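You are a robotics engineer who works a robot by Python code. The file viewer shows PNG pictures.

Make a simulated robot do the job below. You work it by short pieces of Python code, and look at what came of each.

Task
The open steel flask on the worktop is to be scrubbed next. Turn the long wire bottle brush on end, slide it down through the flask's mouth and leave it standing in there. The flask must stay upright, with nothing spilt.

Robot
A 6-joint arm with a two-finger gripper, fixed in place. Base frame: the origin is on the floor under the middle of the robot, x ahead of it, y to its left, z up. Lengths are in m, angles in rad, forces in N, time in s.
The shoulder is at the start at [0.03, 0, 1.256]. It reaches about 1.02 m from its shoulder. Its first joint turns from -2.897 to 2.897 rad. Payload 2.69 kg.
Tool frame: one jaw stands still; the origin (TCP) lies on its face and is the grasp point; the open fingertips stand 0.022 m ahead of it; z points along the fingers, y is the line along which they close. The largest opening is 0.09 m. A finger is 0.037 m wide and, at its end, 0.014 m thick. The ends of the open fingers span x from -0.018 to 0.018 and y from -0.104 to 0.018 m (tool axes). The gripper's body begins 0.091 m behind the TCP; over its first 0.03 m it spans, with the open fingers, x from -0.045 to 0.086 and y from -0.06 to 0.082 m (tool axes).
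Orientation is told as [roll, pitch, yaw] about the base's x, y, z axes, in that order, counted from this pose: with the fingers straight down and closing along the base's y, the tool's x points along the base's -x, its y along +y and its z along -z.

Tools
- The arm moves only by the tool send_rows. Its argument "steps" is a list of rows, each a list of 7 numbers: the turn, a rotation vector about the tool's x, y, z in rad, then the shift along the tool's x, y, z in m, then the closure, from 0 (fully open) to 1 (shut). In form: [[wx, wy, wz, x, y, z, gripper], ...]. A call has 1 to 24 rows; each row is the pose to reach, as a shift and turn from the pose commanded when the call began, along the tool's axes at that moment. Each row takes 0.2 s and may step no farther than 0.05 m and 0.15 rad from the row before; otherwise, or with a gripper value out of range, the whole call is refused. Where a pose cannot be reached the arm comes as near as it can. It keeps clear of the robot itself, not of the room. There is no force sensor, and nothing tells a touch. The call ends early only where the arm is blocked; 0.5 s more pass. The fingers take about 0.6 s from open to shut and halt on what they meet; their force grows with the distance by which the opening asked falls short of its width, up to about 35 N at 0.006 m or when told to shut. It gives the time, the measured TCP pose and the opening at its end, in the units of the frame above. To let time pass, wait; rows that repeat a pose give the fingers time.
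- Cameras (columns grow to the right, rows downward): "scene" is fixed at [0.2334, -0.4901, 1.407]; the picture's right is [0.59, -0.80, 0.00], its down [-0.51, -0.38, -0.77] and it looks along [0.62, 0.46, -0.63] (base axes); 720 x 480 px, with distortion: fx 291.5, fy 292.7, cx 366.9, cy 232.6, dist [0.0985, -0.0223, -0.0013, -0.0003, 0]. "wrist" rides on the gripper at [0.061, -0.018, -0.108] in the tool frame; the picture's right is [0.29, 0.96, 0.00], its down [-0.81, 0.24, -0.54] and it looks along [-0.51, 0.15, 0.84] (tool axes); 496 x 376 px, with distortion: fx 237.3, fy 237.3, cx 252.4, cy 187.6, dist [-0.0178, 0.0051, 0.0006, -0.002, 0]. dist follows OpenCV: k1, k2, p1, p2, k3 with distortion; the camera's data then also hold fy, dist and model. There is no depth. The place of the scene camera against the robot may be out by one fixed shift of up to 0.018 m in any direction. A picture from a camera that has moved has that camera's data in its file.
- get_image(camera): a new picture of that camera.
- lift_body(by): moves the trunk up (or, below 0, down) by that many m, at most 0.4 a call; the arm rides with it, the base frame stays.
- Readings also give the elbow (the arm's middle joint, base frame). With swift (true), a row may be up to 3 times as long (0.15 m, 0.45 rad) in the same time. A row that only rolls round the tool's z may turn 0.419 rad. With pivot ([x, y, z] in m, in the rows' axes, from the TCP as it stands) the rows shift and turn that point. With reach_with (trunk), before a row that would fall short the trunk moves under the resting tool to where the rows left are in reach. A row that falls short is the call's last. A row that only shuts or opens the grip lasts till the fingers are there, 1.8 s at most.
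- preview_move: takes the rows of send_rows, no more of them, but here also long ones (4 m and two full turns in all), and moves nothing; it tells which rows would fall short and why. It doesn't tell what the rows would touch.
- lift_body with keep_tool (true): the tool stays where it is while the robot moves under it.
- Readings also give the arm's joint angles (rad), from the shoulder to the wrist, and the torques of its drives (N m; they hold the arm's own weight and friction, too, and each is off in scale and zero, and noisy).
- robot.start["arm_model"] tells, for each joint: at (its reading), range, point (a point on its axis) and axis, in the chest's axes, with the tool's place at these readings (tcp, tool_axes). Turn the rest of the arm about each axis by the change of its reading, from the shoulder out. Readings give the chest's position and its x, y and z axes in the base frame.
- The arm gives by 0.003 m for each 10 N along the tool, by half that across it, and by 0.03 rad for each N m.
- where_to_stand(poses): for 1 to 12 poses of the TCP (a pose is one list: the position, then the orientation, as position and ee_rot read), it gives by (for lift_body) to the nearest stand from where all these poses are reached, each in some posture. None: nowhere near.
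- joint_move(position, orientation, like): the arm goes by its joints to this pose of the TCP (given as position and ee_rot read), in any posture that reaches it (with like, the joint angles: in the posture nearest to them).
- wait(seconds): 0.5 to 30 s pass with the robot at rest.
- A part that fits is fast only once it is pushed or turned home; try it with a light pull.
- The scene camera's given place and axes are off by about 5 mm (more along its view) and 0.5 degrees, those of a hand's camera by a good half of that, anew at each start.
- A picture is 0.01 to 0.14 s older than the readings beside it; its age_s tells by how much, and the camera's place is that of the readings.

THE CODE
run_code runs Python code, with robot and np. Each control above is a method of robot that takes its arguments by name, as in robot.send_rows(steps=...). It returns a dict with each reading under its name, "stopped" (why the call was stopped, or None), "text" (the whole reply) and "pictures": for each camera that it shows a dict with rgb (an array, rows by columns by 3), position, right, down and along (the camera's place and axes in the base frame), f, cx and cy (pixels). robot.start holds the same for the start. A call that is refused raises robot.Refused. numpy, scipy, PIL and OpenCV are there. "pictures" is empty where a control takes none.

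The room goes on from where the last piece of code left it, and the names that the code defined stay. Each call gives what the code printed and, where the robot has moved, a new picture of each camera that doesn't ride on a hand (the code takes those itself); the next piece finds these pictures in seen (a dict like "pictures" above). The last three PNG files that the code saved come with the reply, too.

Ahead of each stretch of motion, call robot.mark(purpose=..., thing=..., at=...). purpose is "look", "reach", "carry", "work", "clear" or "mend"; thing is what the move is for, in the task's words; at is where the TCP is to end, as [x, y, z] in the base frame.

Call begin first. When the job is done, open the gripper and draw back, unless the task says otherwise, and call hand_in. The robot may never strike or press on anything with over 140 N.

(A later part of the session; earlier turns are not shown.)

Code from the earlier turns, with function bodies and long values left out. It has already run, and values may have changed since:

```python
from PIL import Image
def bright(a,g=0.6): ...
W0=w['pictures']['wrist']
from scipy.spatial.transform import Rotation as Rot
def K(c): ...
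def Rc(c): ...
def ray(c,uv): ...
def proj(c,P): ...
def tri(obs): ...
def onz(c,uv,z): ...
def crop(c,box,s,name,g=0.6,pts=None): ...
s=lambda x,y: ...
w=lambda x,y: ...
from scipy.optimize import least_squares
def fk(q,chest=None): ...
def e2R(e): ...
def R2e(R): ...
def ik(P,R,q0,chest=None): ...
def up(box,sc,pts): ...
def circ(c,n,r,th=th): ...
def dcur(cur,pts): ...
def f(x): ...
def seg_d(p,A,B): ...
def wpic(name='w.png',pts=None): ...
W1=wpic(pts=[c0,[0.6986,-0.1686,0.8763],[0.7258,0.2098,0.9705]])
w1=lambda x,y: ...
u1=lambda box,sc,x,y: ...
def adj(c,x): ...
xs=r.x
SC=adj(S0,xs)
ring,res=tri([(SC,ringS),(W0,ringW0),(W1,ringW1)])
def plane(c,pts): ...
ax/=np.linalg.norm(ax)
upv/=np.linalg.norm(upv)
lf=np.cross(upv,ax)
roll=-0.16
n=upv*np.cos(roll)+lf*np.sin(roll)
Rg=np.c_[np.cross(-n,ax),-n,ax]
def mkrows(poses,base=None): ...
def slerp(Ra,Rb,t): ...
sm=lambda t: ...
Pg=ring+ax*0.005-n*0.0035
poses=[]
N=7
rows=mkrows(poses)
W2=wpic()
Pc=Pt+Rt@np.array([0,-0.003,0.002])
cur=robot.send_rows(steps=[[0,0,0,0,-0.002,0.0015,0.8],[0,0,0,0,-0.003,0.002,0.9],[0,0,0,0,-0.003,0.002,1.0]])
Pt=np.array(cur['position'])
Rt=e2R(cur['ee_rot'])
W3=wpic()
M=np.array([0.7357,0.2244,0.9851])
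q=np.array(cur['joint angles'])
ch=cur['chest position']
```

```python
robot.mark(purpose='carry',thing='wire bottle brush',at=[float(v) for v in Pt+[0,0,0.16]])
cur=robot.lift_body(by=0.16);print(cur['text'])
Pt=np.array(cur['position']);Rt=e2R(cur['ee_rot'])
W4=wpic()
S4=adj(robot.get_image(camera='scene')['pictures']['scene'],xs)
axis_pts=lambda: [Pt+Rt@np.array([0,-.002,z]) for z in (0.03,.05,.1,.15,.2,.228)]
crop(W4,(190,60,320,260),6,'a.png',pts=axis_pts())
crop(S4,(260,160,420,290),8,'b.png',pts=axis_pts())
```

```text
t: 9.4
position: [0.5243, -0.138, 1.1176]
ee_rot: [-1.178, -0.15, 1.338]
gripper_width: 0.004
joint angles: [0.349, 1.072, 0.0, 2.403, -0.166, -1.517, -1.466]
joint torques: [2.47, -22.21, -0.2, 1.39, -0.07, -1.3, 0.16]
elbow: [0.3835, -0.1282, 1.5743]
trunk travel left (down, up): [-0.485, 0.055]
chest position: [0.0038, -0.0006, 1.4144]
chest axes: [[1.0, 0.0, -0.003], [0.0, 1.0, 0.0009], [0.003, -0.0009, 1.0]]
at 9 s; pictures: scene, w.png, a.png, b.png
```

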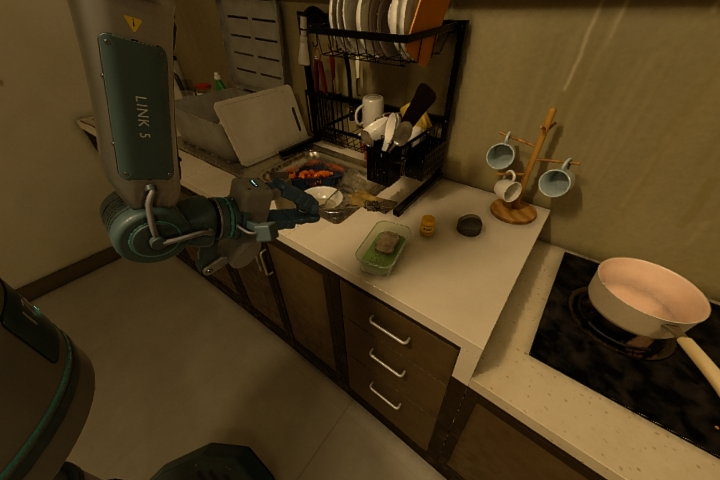

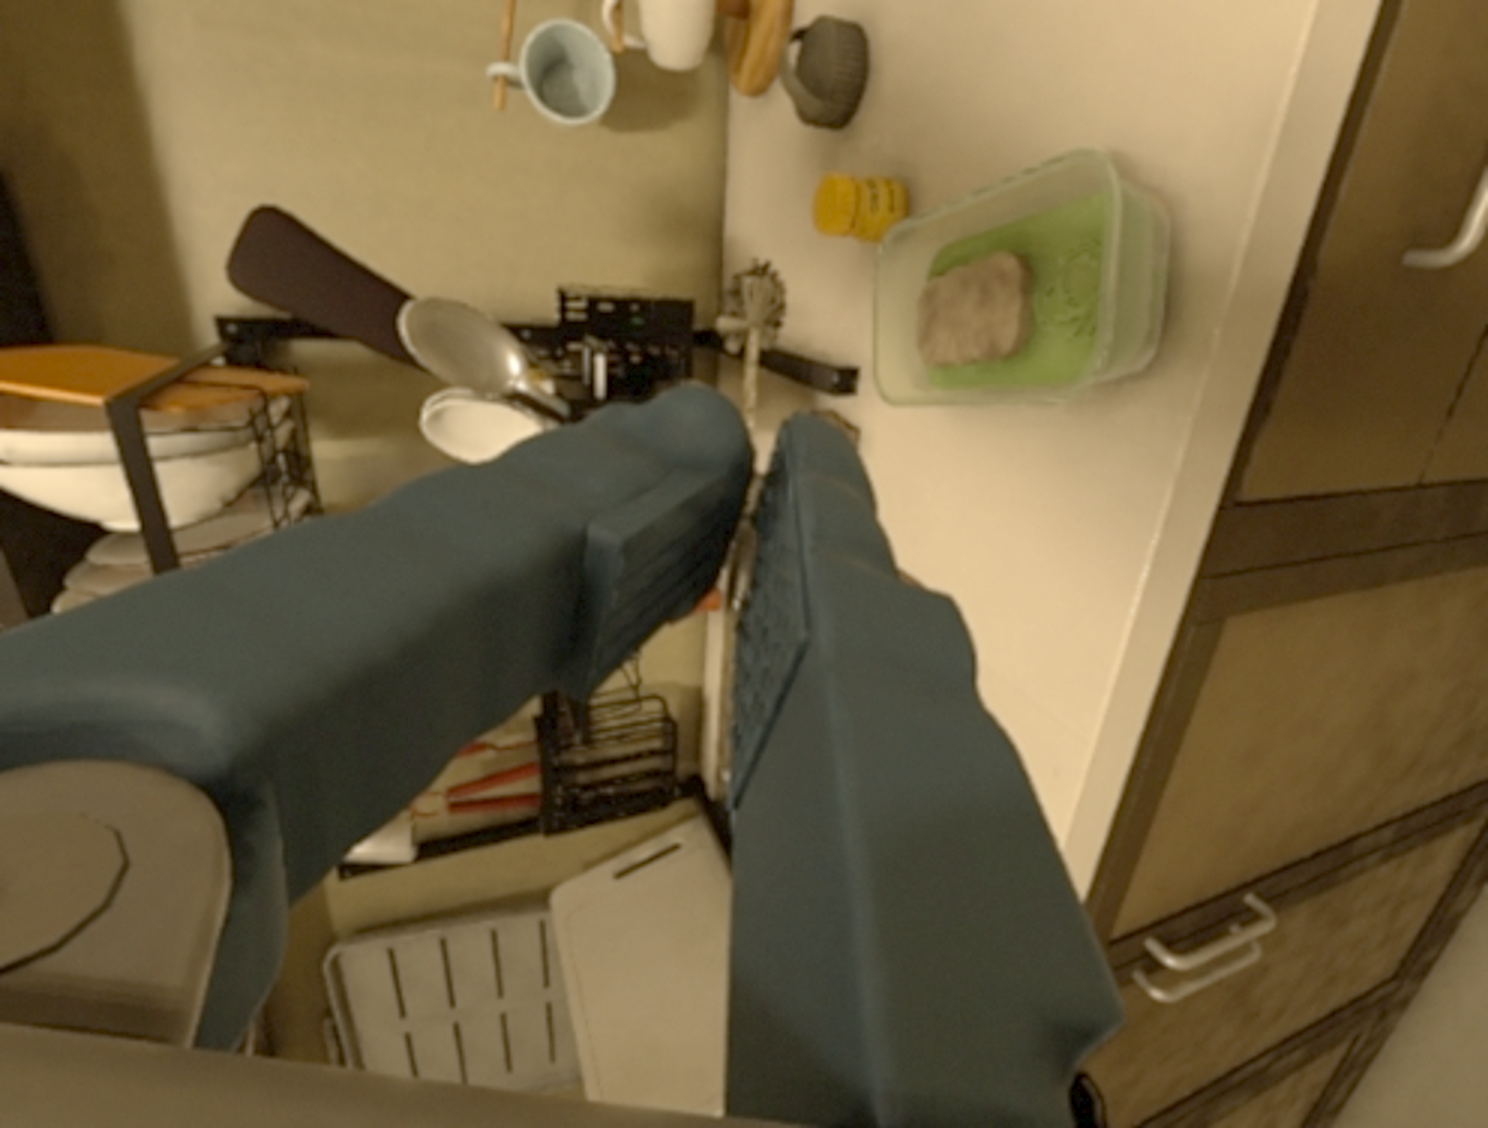

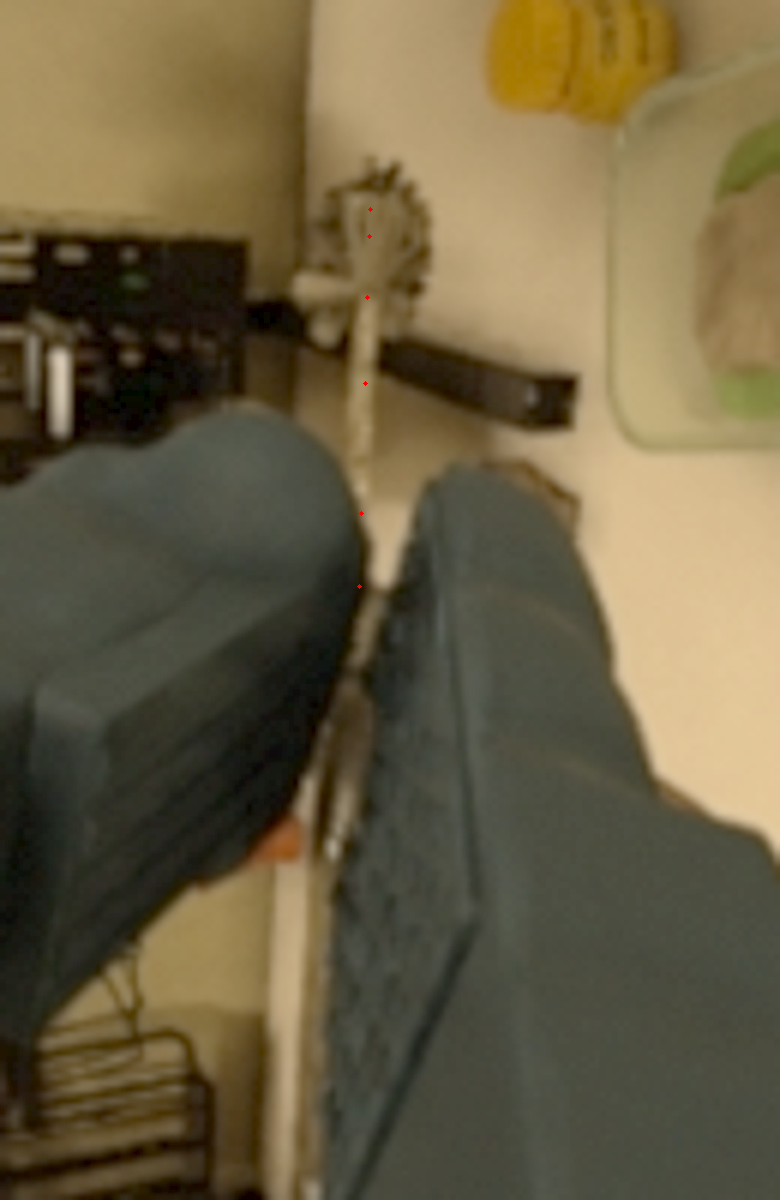

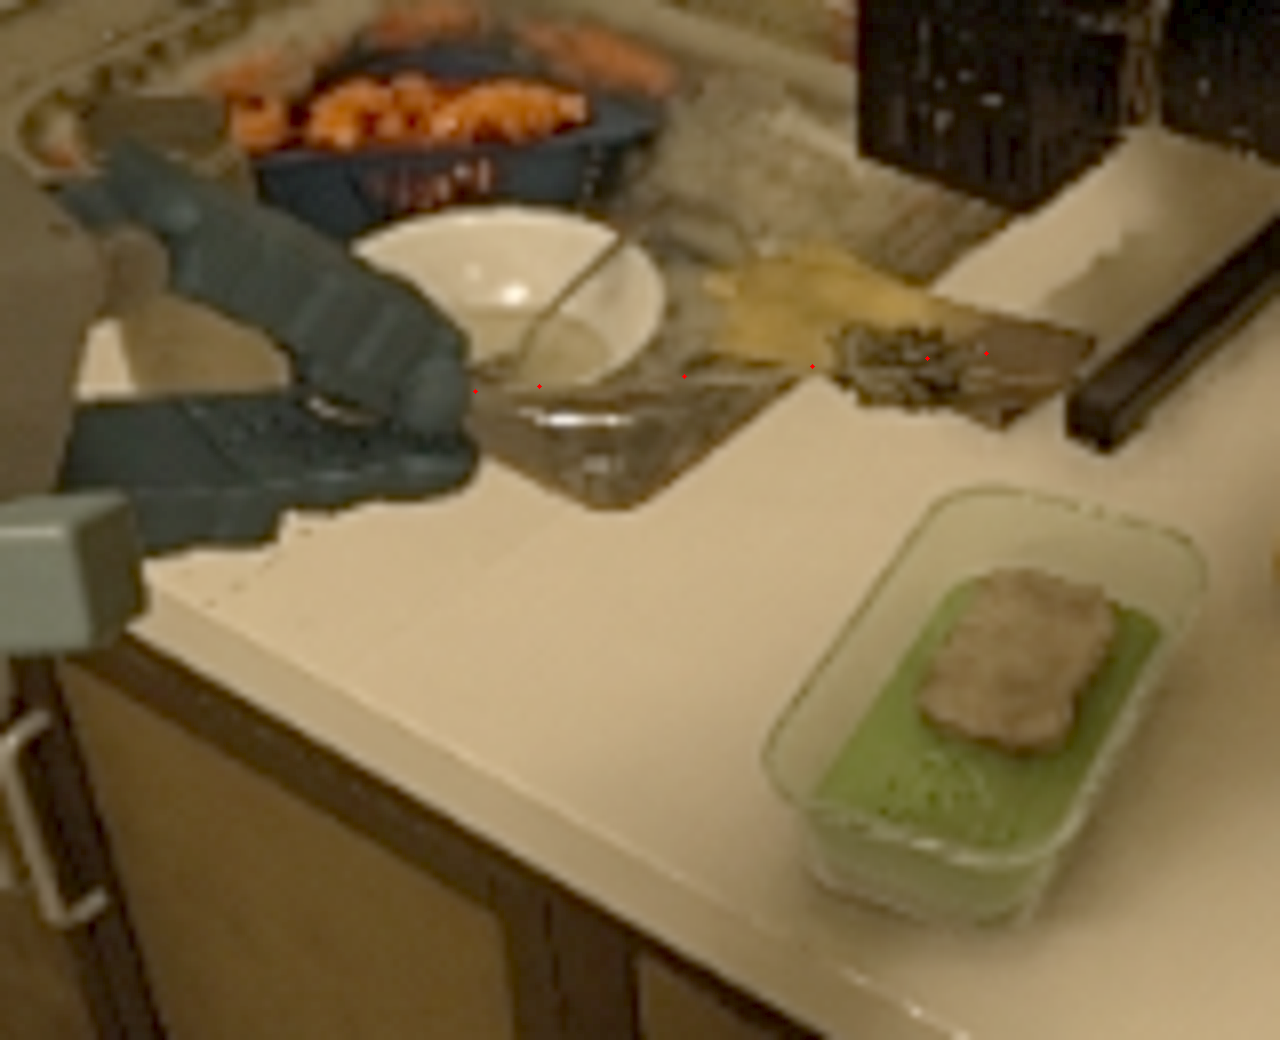

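```python
print('rack corner',tri([(SC,(407,38.5)),(W4,w1(122,408))]))
# flask fit from silhouettes
q=np.array(cur['joint angles']);ch=cur['chest position']
LT=0.23
T0=Pt+Rt[:,2]*LT;T1=M+[0,0,0.04]
Rf=e2R([0,0,1.75])
qq=q.copy();Q=[]
for t in np.linspace(0,1,11):
    R=slerp(Rt,Rf,t);T=T0+(T1-T0)*t
    qq,e=ik(T-R[:,2]*LT,R,[qq[0],qq[1],0,qq[3],0,qq[5]+.2,-1.45],ch);Q.append(qq);print(round(t,1),T-R[:,2]*LT,qq,round(e,4))
qf=Q[-1]
print('direct')
for t in np.linspace(0,1,11):
        p,R,_=fk(q+(qf-q)*t,ch);print(round(t,1),p,p+R[:,2]*LT)
for pitch,T in [(65,[0.72,0.09,1.05]),(70,[0.71,0.12,1.05]),(65,[0.68,0.1,1.06]),(75,[0.70,0.14,1.05])]:
    # in-plane pose
    T=np.array(T);az=np.arctan2(T[1],T[0]-.03);pr=np.radians(pitch)
    z=np.array([np.cos(pr)*np.cos(az),np.cos(pr)*np.sin(az),-np.sin(pr)]);x=np.array([np.sin(az-.1),-np.cos(az-.1),0]);x-=z*(x@z);x/=np.linalg.norm(x)
    R=np.c_[x,np.cross(z,x),z]
    qm,e=ik(T-z*LT,R,[0,.6,0,1.6,0,.3,-1.45],ch)
    tp=np.array([(lambda p,R,_:p+R[:,2]*LT)(*fk(q+(qm-q)*t,ch)) for t in np.linspace(0,1,11)])
    print(pitch,T,qm,'maxx',tp[:,0].max(),'minz',tp[:,2].min(),tp[5])
```

```text
rack corner (array([ 0.9431, -0.0858,  1.3367]), [array([-1.4, -1.4]), array([ 1.6, -2. ])])
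0.0 [ 0.5243 -0.138   1.1176] [ 0.3447  1.0692  0.      2.3934 -0.1615 -1.4993 -1.4634] 0.0
0.1 [ 0.5348 -0.1064  1.1411] [ 0.2504  0.9163  0.      2.4323 -0.102  -1.2726 -1.464 ] 0.0
0.2 [ 0.5485 -0.074   1.1633] [ 0.1569  0.7729  0.      2.4256 -0.0455 -1.0068 -1.4727] 0.0
0.3 [ 0.5651 -0.0406  1.1837] [ 0.0694  0.6584  0.      2.3726  0.014  -0.7218 -1.4993] 0.0
0.4 [ 0.5843 -0.0063  1.2021] [-0.0091  0.5861  0.      2.2771  0.1003 -0.4369 -1.5655] 0.0
0.5 [0.6059 0.0291 1.2182] [-0.0777  0.5601  0.      2.1445  0.3721 -0.1676 -1.8263] 0.0
0.6 [0.6294 0.0657 1.2316] [-0.1373  0.5775  0.      1.9789 -0.5314  0.13   -0.9175] 0.0
0.7 [0.6546 0.1035 1.2421] [-0.1888  0.6339  0.      1.7804 -0.1626  0.3785 -1.2844] 0.0
0.8 [0.681  0.1425 1.2497] [-0.2338  0.7268  0.      1.544  -0.0765  0.6375 -1.3698] 0.0
0.9 [0.7082 0.1828 1.254 ] [-0.2738  0.8606  0.      1.252  -0.0316  0.9123 -1.4136] 0.0
1.0 [0.7357 0.2244 1.2551] [-0.3098  1.0626  0.      0.8406 -0.0001  1.2383 -1.4405] 0.0
direct
0.0 [ 0.5205 -0.1378  1.1188] [ 0.7308 -0.174   1.033 ]
0.1 [ 0.5717 -0.1239  1.0843] [ 0.7717 -0.1484  0.9733]
0.2 [ 0.6206 -0.105   1.0609] [ 0.8066 -0.1205  0.9266]
0.3 [ 0.6655 -0.0804  1.049 ] [ 0.8347 -0.0891  0.8934]
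0.4 [ 0.7048 -0.0495  1.0485] [ 0.8545 -0.0532  0.8739]
0.5 [ 0.7366 -0.0124  1.0591] [ 0.8649 -0.0124  0.8682]
0.6 [0.7594 0.0303 1.0804] [0.8643 0.033  0.8757]
0.7 [0.7715 0.0773 1.1116] [0.8515 0.0817 0.896 ]
0.8 [0.7719 0.127  1.1518] [0.8259 0.1317 0.9283]
0.9 [0.76   0.1769 1.2001] [0.7871 0.1804 0.9717]
1.0 [0.7357 0.2244 1.2551] [0.7357 0.2244 1.0251]
65 [0.72 0.09 1.05] [-0.1323  0.525   0.      1.9585 -0.0043  0.2216 -1.4739] maxx 0.7841882997929528 minz 0.983764800077032 [ 0.7842 -0.0592  0.9838]
70 [0.71 0.12 1.05] [-0.1772  0.5562  0.      1.842  -0.0019  0.3942 -1.4731] maxx 0.7900892343654651 minz 0.968868343480863 [ 0.7901 -0.0458  0.9689]
65 [0.68 0.1  1.06] [-0.1555  0.4409  0.      2.077  -0.0055  0.1872 -1.4725] maxx 0.7692820853969233 minz 0.9943898356054968 [ 0.7677 -0.0481  0.9953]
75 [0.7  0.14 1.05] [-0.2084  0.5999  0.      1.7181 -0.001   0.5616 -1.4714] maxx 0.795247315851069 minz 0.9528179288762072 [ 0.7952 -0.0372  0.9528]
at 9 s; pictures: none, as the robot has not moved
```

```python
T=np.array([0.70,0.105,1.06]);az=np.arctan2(T[1],T[0]-.03);pr=np.radians(67)
z=np.array([np.cos(pr)*np.cos(az),np.cos(pr)*np.sin(az),-np.sin(pr)]);x=np.array([np.sin(az-.1),-np.cos(az-.1),0]);x-=z*(x@z);x/=np.linalg.norm(x)
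Rm=np.c_[x,np.cross(z,x),z];Pm=T-z*LT
qm,e=ik(Pm,Rm,[0,.6,0,1.6,0,.3,-1.45],ch)
tp=np.array([(lambda p,R,_:p+R[:,2]*LT)(*fk(q+(qm-q)*t,ch)) for t in np.linspace(0,1,11)])
print(qm,tp[:,0].max(),tp[:,2].min())
Rf=e2R([0,0,1.77]);Pf=M+[0,0,0.04+LT]
robot.mark(purpose='carry',thing='wire bottle brush',at=[float(v) for v in Pf])
cur=robot.joint_move(position=[float(v) for v in Pm],orientation=[float(v) for v in R2e(Rm)],like=[float(v) for v in qm]);print(cur['text'])
Pt=np.array(cur['position']);Rt=e2R(cur['ee_rot'])
T0=Pt+Rt[:,2]*LT;T1=M+[0,0,0.04]
N=9;poses=[]
for i in range(1,N+1):
    t=sm(i/N);R=slerp(Rt,Rf,t);poses.append((T0+(T1-T0)*t-R[:,2]*LT,R,1.0))
rows=mkrows(poses)
pv=robot.preview_move(steps=rows);print(pv)
W5=wpic(pts=circ(M,[0,0,1],0.028,np.linspace(0,6.28,20)))
```

```text
[-0.1581  0.4907  0.      1.96   -0.0031  0.2893 -1.4737] 0.7806808799428536 0.9845246222556179
Traceback (most recent call last):
  File "code15", line 10, in <module>
    cur=robot.joint_move(position=[float(v) for v in Pm],orientation=[float(v) for v in R2e(Rm)],like=[float(v) for v in qm]);print(cur['text'])
Refused: it found no way there; nothing moved
at 9 s; pictures: scene
```

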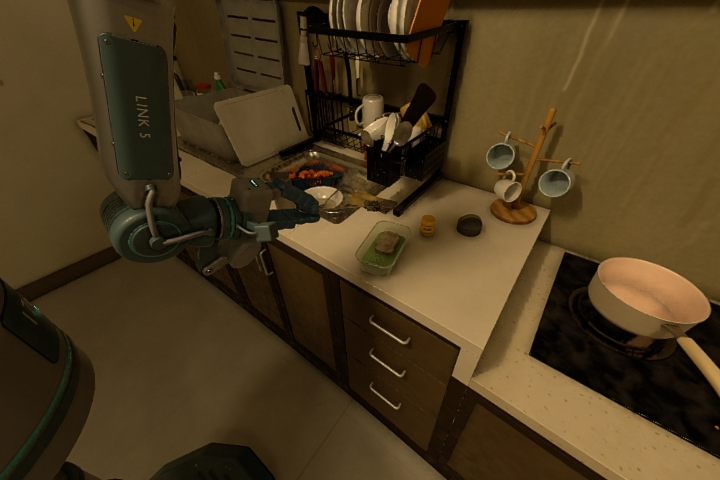

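```python
Pt=np.array(cur['position']);Rt=e2R(cur['ee_rot']);q=np.array(cur['joint angles']);ch=cur['chest position']
Rf=e2R([0,0,1.77]);Pf=M+[0,0,0.04+LT]
T0=Pt+Rt[:,2]*LT;T1=M+[0,0,0.04]
pm0,Rm0,_=fk(q,ch);dP=Pt-pm0;dR=Rt@Rm0.T
print(dP,Rot.from_matrix(dR).as_rotvec())
qf,_=ik(Pf,Rf,[-.3,1,0,.8,0,1.2,-1.45],ch)
p0=np.arcsin(-Rt[2,2])
def path(t,qi):
    T=T0+(T1-T0)*t+np.array([-0.02,0,0.03])*np.sin(np.pi*t)
    j5=q[4]*(1-sm(min(1,t/0.4)));j7=q[6]+(qf[6]-q[6])*t;pit=p0+(np.pi/2-p0)*t
    def mk(x): return np.array([x[0],x[1],0,x[2],j5,x[3],j7])
    def f(x):
        p,R,_=fk(mk(x),ch);h=np.array([np.cos(-x[0]),np.sin(-x[0]),0])
        pa=np.arctan2(-R[2,2],R[:,2]@h) if t>0.4 else np.arcsin(-R[2,2])
        return np.r_[p+R[:,2]*LT+dP*(1-t)-T,0.3*(pa-pit)]
    x=least_squares(f,qi[[0,1,3,5]]).x;qq=mk(x);p,R,_=fk(qq,ch)
    return qq,p+dP*(1-t),R
N=22;poses=[];qi=q.copy();Q=[]
for i in range(1,N+1):
    u=i/N;t=0.65*sm(u)+0.35*(u-np.sin(2*np.pi*u)/(2*np.pi))*0+0.35*(0.5-0.5*np.cos(np.pi*u))
    qi,p,R=path(t,qi);Q.append(qi);poses.append((p,R,1.0));print(i,qi,p,p+R[:,2]*LT)
print(Rot.from_matrix(poses[-1][1]@Rf.T).as_rotvec())
rows=mkrows(poses)
print(robot.preview_move(steps=rows))
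```

```text
[ 0.0038 -0.0002 -0.0012] [0.0001 0.0057 0.    ]
1 [ 0.3462  1.0576  0.      2.4087 -0.1659 -1.496  -1.466 ] [ 0.5244 -0.1366  1.1195] [ 0.7337 -0.172   1.0311]
2 [ 0.3367  1.0273  0.      2.4219 -0.1645 -1.4597 -1.4659] [ 0.5248 -0.1322  1.1251] [ 0.7327 -0.1654  1.0325]
3 [ 0.319   0.9783  0.      2.4405 -0.1592 -1.3986 -1.4657] [ 0.5258 -0.1247  1.134 ] [ 0.7311 -0.1548  1.0349]
4 [ 0.291   0.9123  0.      2.4604 -0.1469 -1.3113 -1.4655] [ 0.5276 -0.1141  1.1458] [ 0.729  -0.1406  1.038 ]
5 [ 0.2515  0.832   0.      2.476  -0.1258 -1.1961 -1.4653] [ 0.5305 -0.1004  1.1598] [ 0.7265 -0.1231  1.0416]
6 [ 0.2016  0.7425  0.      2.4809 -0.096  -1.0524 -1.465 ] [ 0.5348 -0.0837  1.1754] [ 0.7237 -0.1028  1.0456]
7 [ 0.1457  0.6518  0.      2.469  -0.0609 -0.883  -1.4647] [ 0.541  -0.0646  1.1918] [ 0.721  -0.0802  1.0495]
8 [ 0.0905  0.5701  0.      2.4358 -0.027  -0.6952 -1.4644] [ 0.549  -0.0441  1.2082] [ 0.7185 -0.0556  1.0531]
9 [ 0.0423  0.5072  0.      2.3799 -0.004  -0.499  -1.464 ] [ 0.5593 -0.0232  1.2236] [ 0.7165 -0.0295  1.0558]
10 [ 0.0015  0.4693  0.      2.3024 -0.     -0.3032 -1.4637] [ 0.5719 -0.0022  1.2373] [ 0.7153 -0.0025  1.0575]
11 [-0.0388  0.4584  0.      2.2055 -0.     -0.1137 -1.4633] [0.5868 0.0202 1.2488] [0.7149 0.0251 1.0578]
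12 [-0.0789  0.4729  0.      2.092  -0.      0.0669 -1.4629] [0.6036 0.0438 1.2575] [0.7155 0.0526 1.0567]
13 [-0.1178  0.5093  0.      1.9649 -0.      0.238  -1.4625] [0.6219 0.0685 1.2635] [0.7169 0.0797 1.0543]
14 [-0.1546  0.5628  0.      1.8269 -0.      0.3998 -1.4622] [0.6408 0.0936 1.2668] [0.7191 0.1058 1.0509]
15 [-0.1885  0.629   0.      1.6807 -0.      0.5527 -1.4618] [0.6596 0.1185 1.2677] [0.7218 0.1304 1.0466]
16 [-0.219   0.7035  0.      1.5292 -0.      0.697  -1.4615] [0.6776 0.1425 1.2669] [0.7247 0.153  1.0421]
17 [-0.2456  0.7823  0.      1.3758 -0.      0.8318 -1.4612] [0.694  0.1649 1.2649] [0.7277 0.1733 1.0376]
18 [-0.268   0.8612  0.      1.225  -0.      0.9554 -1.461 ] [0.7082 0.1847 1.2623] [0.7303 0.1907 1.0334]
19 [-0.2858  0.9358  0.      1.0832 -0.      1.0648 -1.4608] [0.7198 0.2012 1.2596] [0.7326 0.205  1.0299]
20 [-0.2989  1.      0.      0.9607 -0.      1.1544 -1.4607] [0.7285 0.2138 1.2572] [0.7343 0.2155 1.0273]
21 [-0.307   1.0456  0.      0.8734 -0.      1.2158 -1.4606] [0.7339 0.2217 1.2557] [0.7353 0.2221 1.0257]
22 [-0.3097  1.0626  0.      0.8406 -0.      1.2383 -1.4605] [0.7357 0.2244 1.2551] [0.7357 0.2244 1.0251]
[ 0.  0. -0.]
{'stopped': None, 'text': 'every row is in reach', 'every row is in reach': '', 'pictures': {}}
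at 9 s; pictures: scene
```

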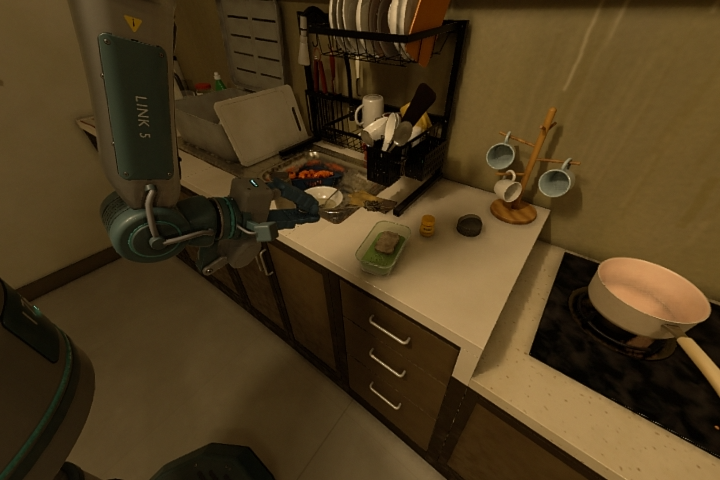

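```python
robot.mark(purpose='carry',thing='wire bottle brush',at=[float(v) for v in Pf])
cur=robot.send_rows(steps=rows);print(cur['text'])
Pt=np.array(cur['position']);Rt=e2R(cur['ee_rot'])
W5=wpic()
S5=adj(robot.get_image(camera='scene')['pictures']['scene'],xs)
mp=lambda:np.vstack([circ(M,[0,0,1],0.028,np.linspace(0,6.28,20)),axis_pts()])
crop(W5,(205,45,295,145),11,'a.png',pts=mp())
crop(S5,(230,60,330,220),7,'b.png',pts=mp())
```

```text
t: 15.0
position: [0.7349, 0.2256, 1.2541]
ee_rot: [-0.003, 0.003, 1.768]
gripper_width: 0.004
joint angles: [-0.311, 1.028, 0.0, 0.904, -0.005, 1.204, -1.456]
joint torques: [2.47, -31.71, 0.16, -9.57, -0.01, 0.24, 0.22]
elbow: [0.3812, 0.1105, 1.591]
joints allow a turn about the tool's z of: [4.363, -1.396]
trunk travel left (down, up): [-0.485, 0.055]
chest position: [0.0063, 0.0015, 1.4148]
chest axes: [[1.0, 0.0, -0.0041], [0.0, 1.0, -0.0011], [0.0041, 0.0011, 1.0]]
at 15 s; pictures: scene, w.png, a.png, b.png
```

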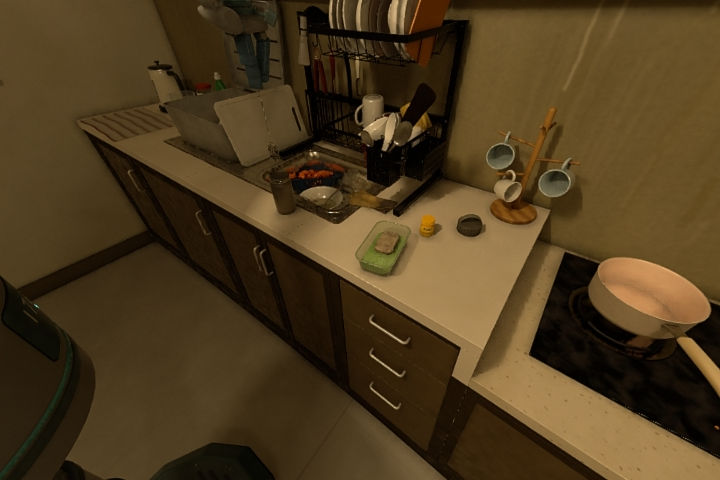

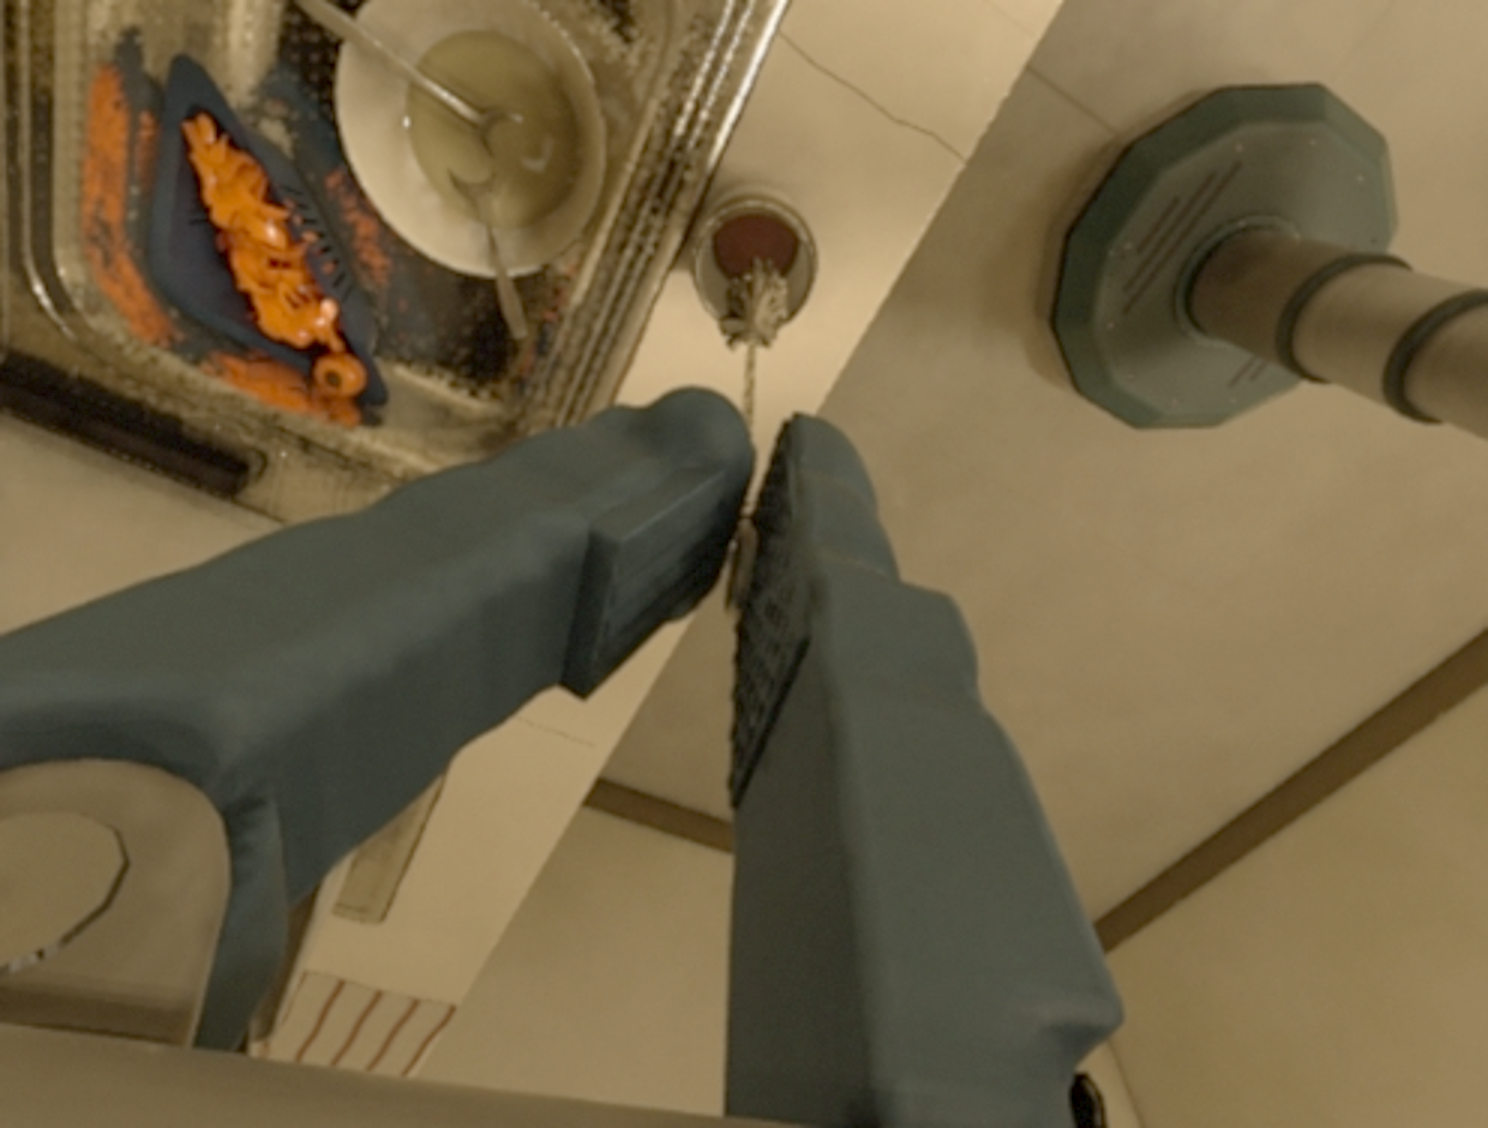

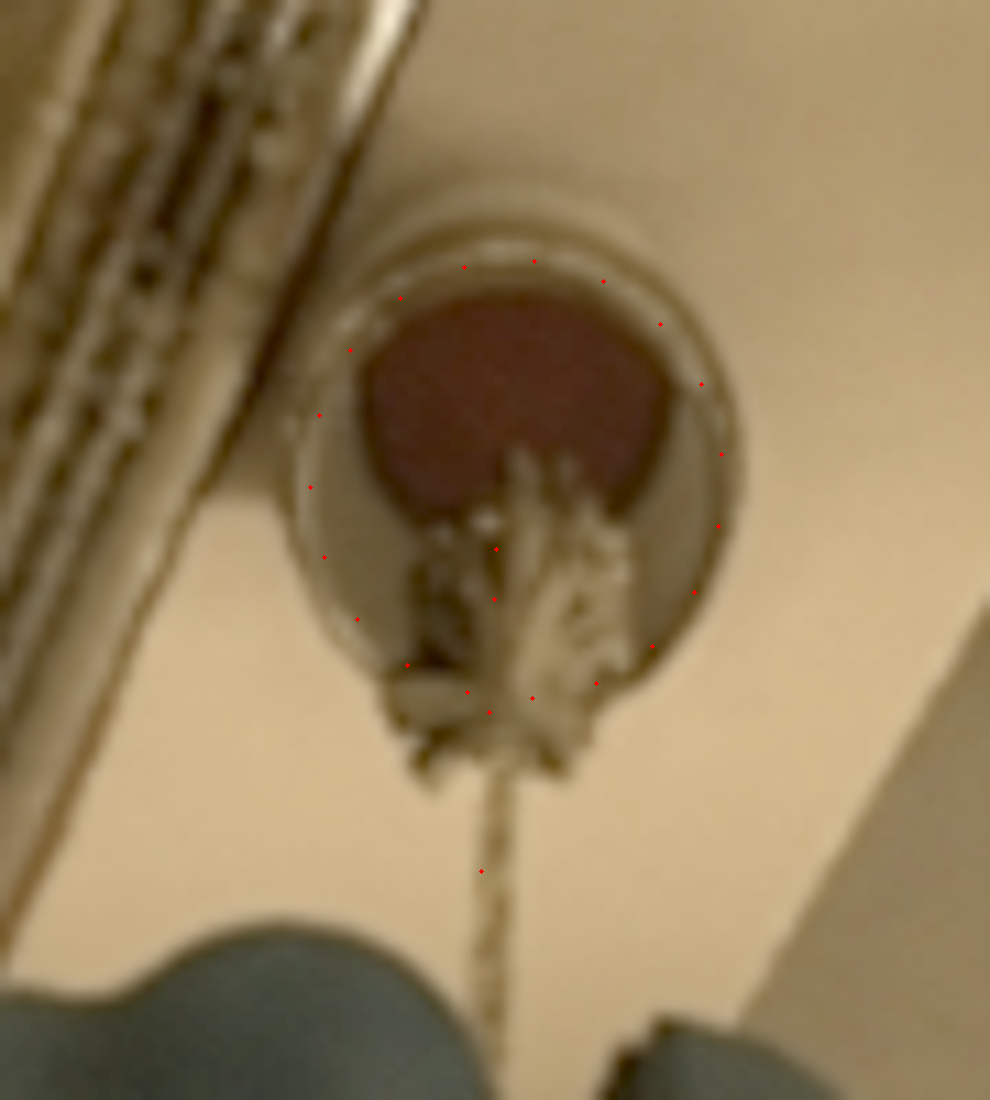

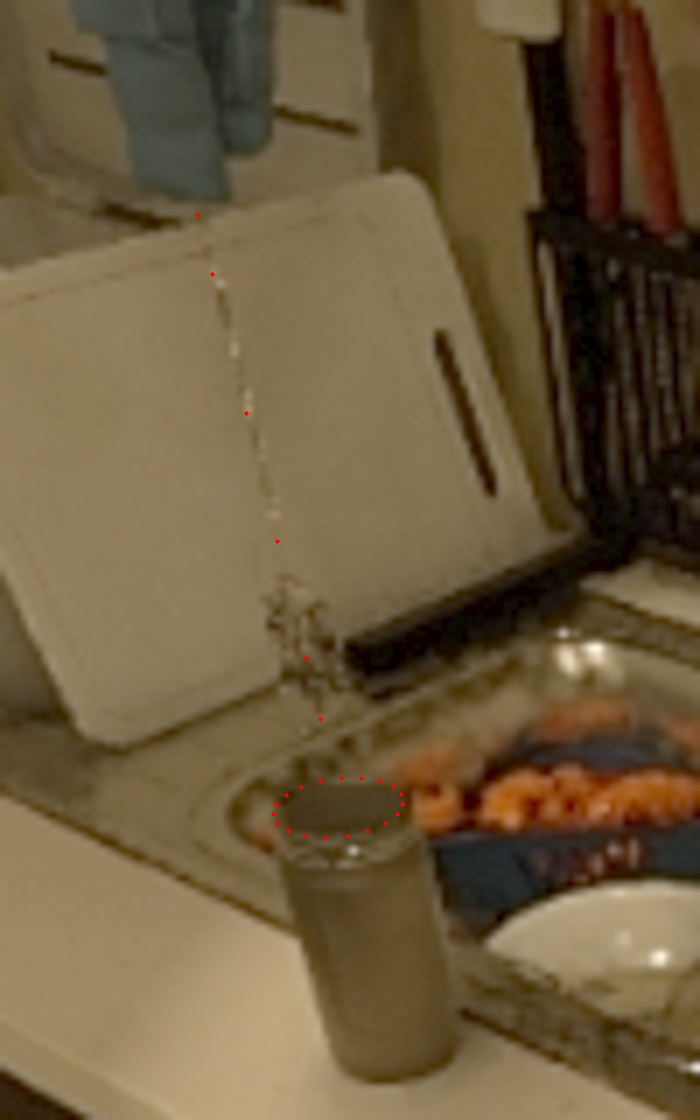

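```python
# fit flask foot: silhouette arcs in scene and first side wrist view
fs=up((255,155),14,[(325,795),(360,822),(410,833),(470,828),(520,808),(555,778)])
fw=up((165,250),13,[(905,135),(950,195),(990,270),(1018,350)])
for rr in (0.029,0.031,0.033):
  out=[]
  for z in (0.84,0.845,0.85,0.855,0.86):
    C=circ(np.r_[M[:2],z],[0,0,1],rr)
    out.append((z,np.round(dcur(proj(SC,C),fs).mean(),2),np.round(dcur(proj(W1,C),fw).mean(),2)))
  print(rr,[tuple(map(float,o)) for o in out])
# crack on the worktop seen in W0 and W5
print(tri([(W0,w(603,432)),(W5,w1(965,160))]),tri([(W0,w(563,562)),(W5,w1(781,37))]))
crop(W1,(165,250,255,325),13,'b.png',g=0.8,pts=np.vstack([circ(np.r_[M[:2],0.852],[0,0,1],.031,np.linspace(0,6.28,30)),circ(M,[0,0,1],.029,np.linspace(0,6.28,30))]))
```

```text
0.029 [(0.84, 2.29, 1.85), (0.845, 1.65, 2.46), (0.85, 0.87, 2.14), (0.855, 0.2, 0.44), (0.86, 1.06, 2.15)]
0.031 [(0.84, 2.56, 1.78), (0.845, 2.01, 2.53), (0.85, 1.31, 2.2), (0.855, 0.4, 0.44), (0.86, 0.75, 1.77)]
0.033 [(0.84, 2.83, 1.72), (0.845, 2.45, 2.6), (0.85, 1.75, 2.28), (0.855, 0.83, 0.68), (0.86, 0.52, 1.41)]
(array([0.6394, 0.1236, 0.8472]), [array([1. , 0.1]), array([ 0.4, -1.1])]) (array([0.7726, 0.1236, 0.8488]), [array([0.8, 0. ]), array([ 0.3, -1.1])])
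at 15 s; pictures: b.png
```

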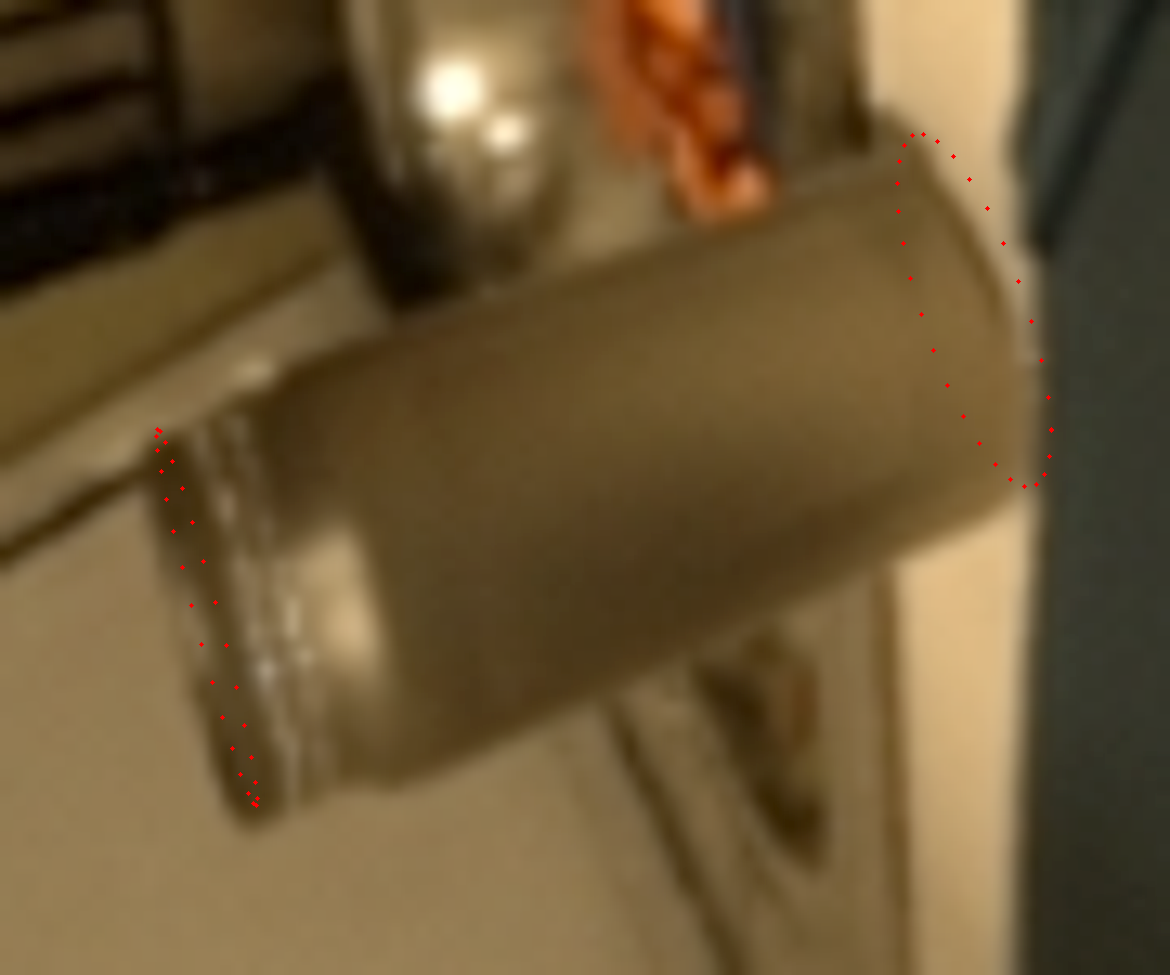

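```python
Pe=np.array([0.7362,0.2245,1.092]);N=16;poses=[]
for i in range(1,N+1):
    u=i/N;t=sm(u);t=1-(1-t)**1.15
    p=Pt+(Pe-Pt)*np.array([min(1,u*4),min(1,u*4),t]);poses.append((p,slerp(Rt,Rf,min(1,u*4)),1.0))
rows=mkrows(poses)
robot.mark(purpose='work',thing='wire bottle brush',at=[float(v) for v in Pe])
cur=robot.send_rows(steps=rows);print(cur['text'])
Pt=np.array(cur['position']);Rt=e2R(cur['ee_rot'])
W6=wpic()
S6=adj(robot.get_image(camera='scene')['pictures']['scene'],xs)
crop(W6,(195,50,305,230),6,'a.png',pts=mp())
crop(S6,(230,90,330,220),8,'b.png',pts=mp())
```

```text
t: 18.5
position: [0.7352, 0.2226, 1.0908]
ee_rot: [-0.002, 0.002, 1.77]
gripper_width: 0.004
joint angles: [-0.307, 1.253, 0.0, 0.894, -0.005, 0.988, -1.459]
joint torques: [2.84, -32.83, -0.13, -8.4, 0.12, 0.2, 0.1]
elbow: [0.4098, 0.1198, 1.5019]
joints allow a turn about the tool's z of: [4.363, -1.396]
trunk travel left (down, up): [-0.485, 0.055]
chest position: [0.0064, 0.0017, 1.4148]
chest axes: [[1.0, 0.0, -0.0043], [0.0, 1.0, -0.0013], [0.0043, 0.0013, 1.0]]
at 19 s; pictures: scene, w.png, a.png, b.png
```

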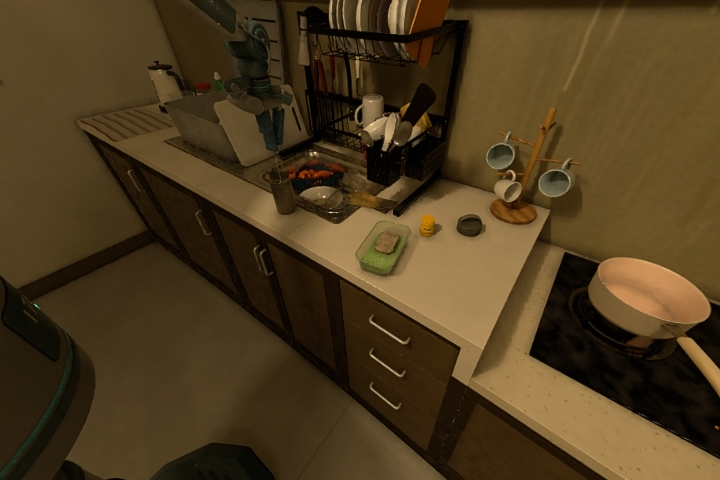

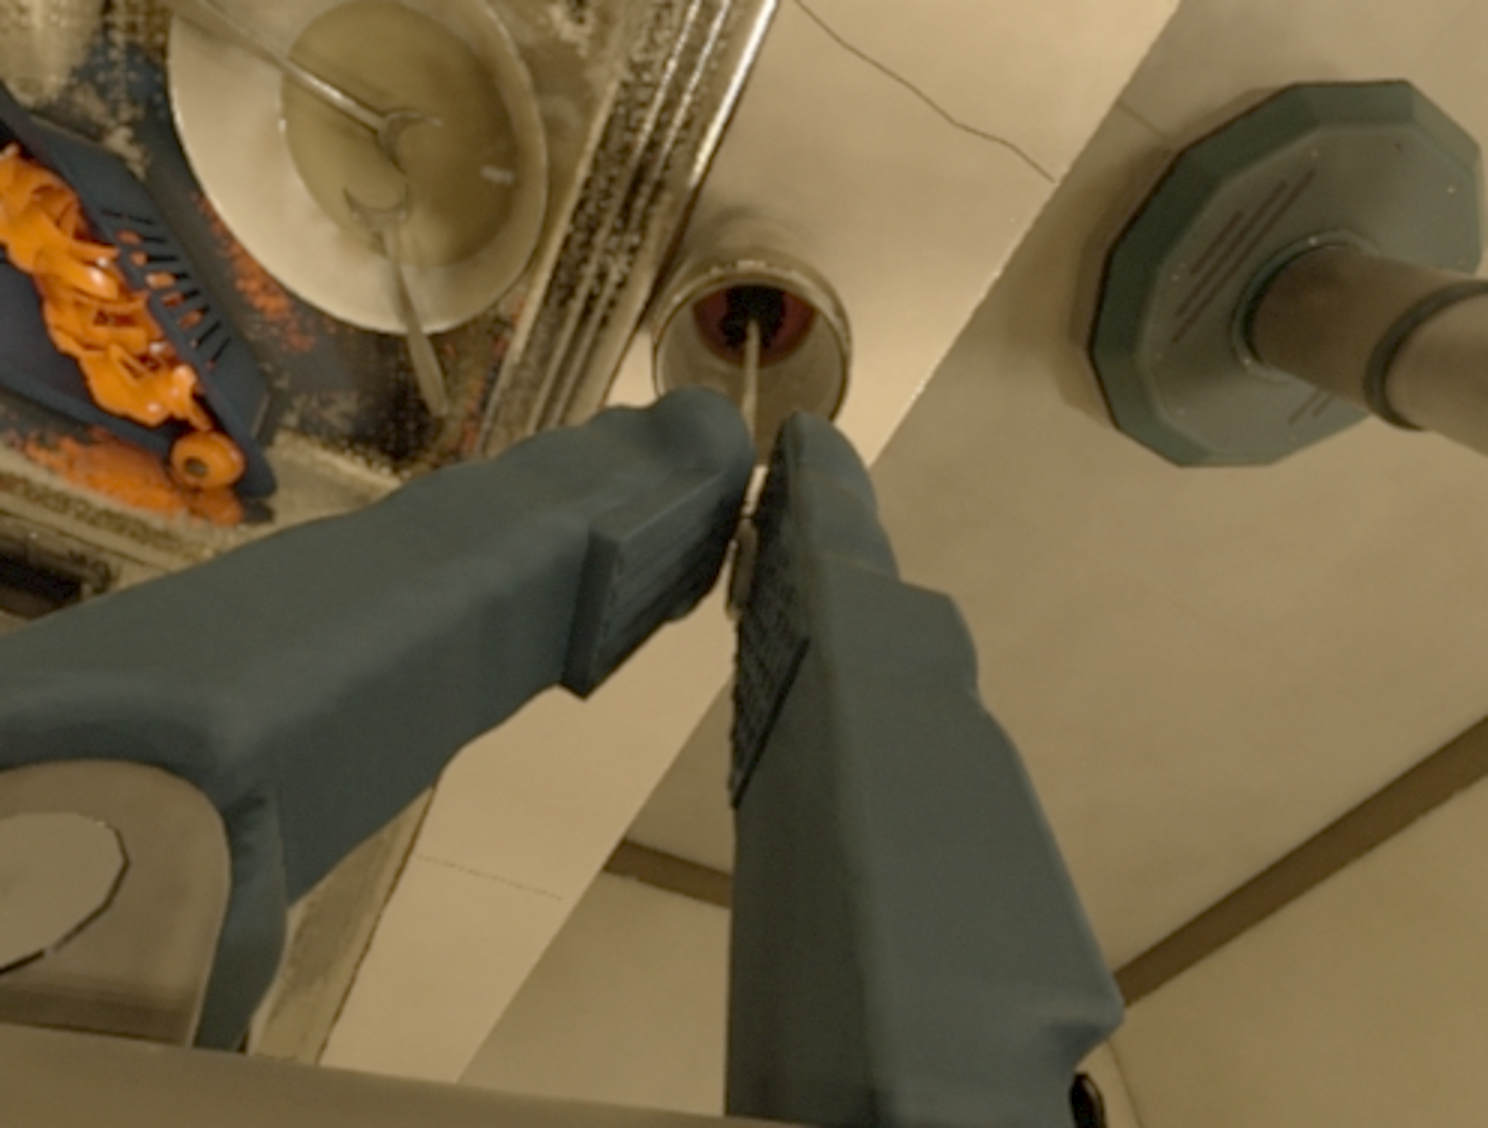

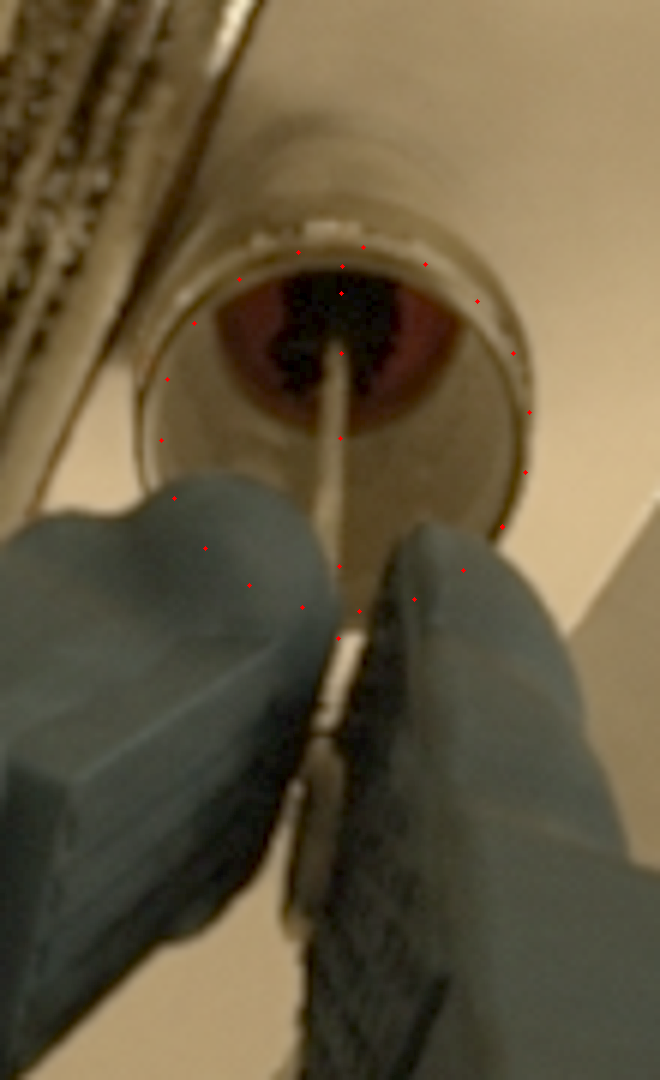

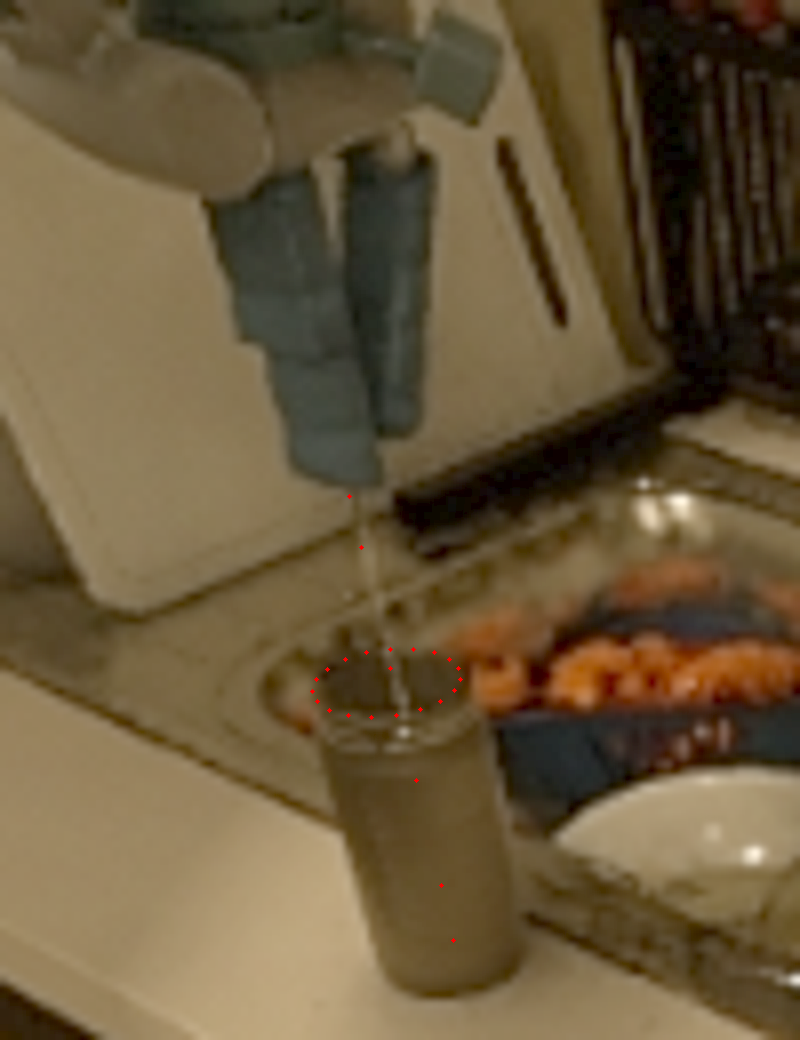

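```python
box=(225,95,275,215)
ims=[np.array(Image.fromarray(bright(c['rgb'],0.7)).crop(box).resize((400,960),Image.BICUBIC)) for c in (W4,W5,W6)]
Image.fromarray(np.hstack(ims)).save('a.png')
```

```text
at 19 s; pictures: a.png
```

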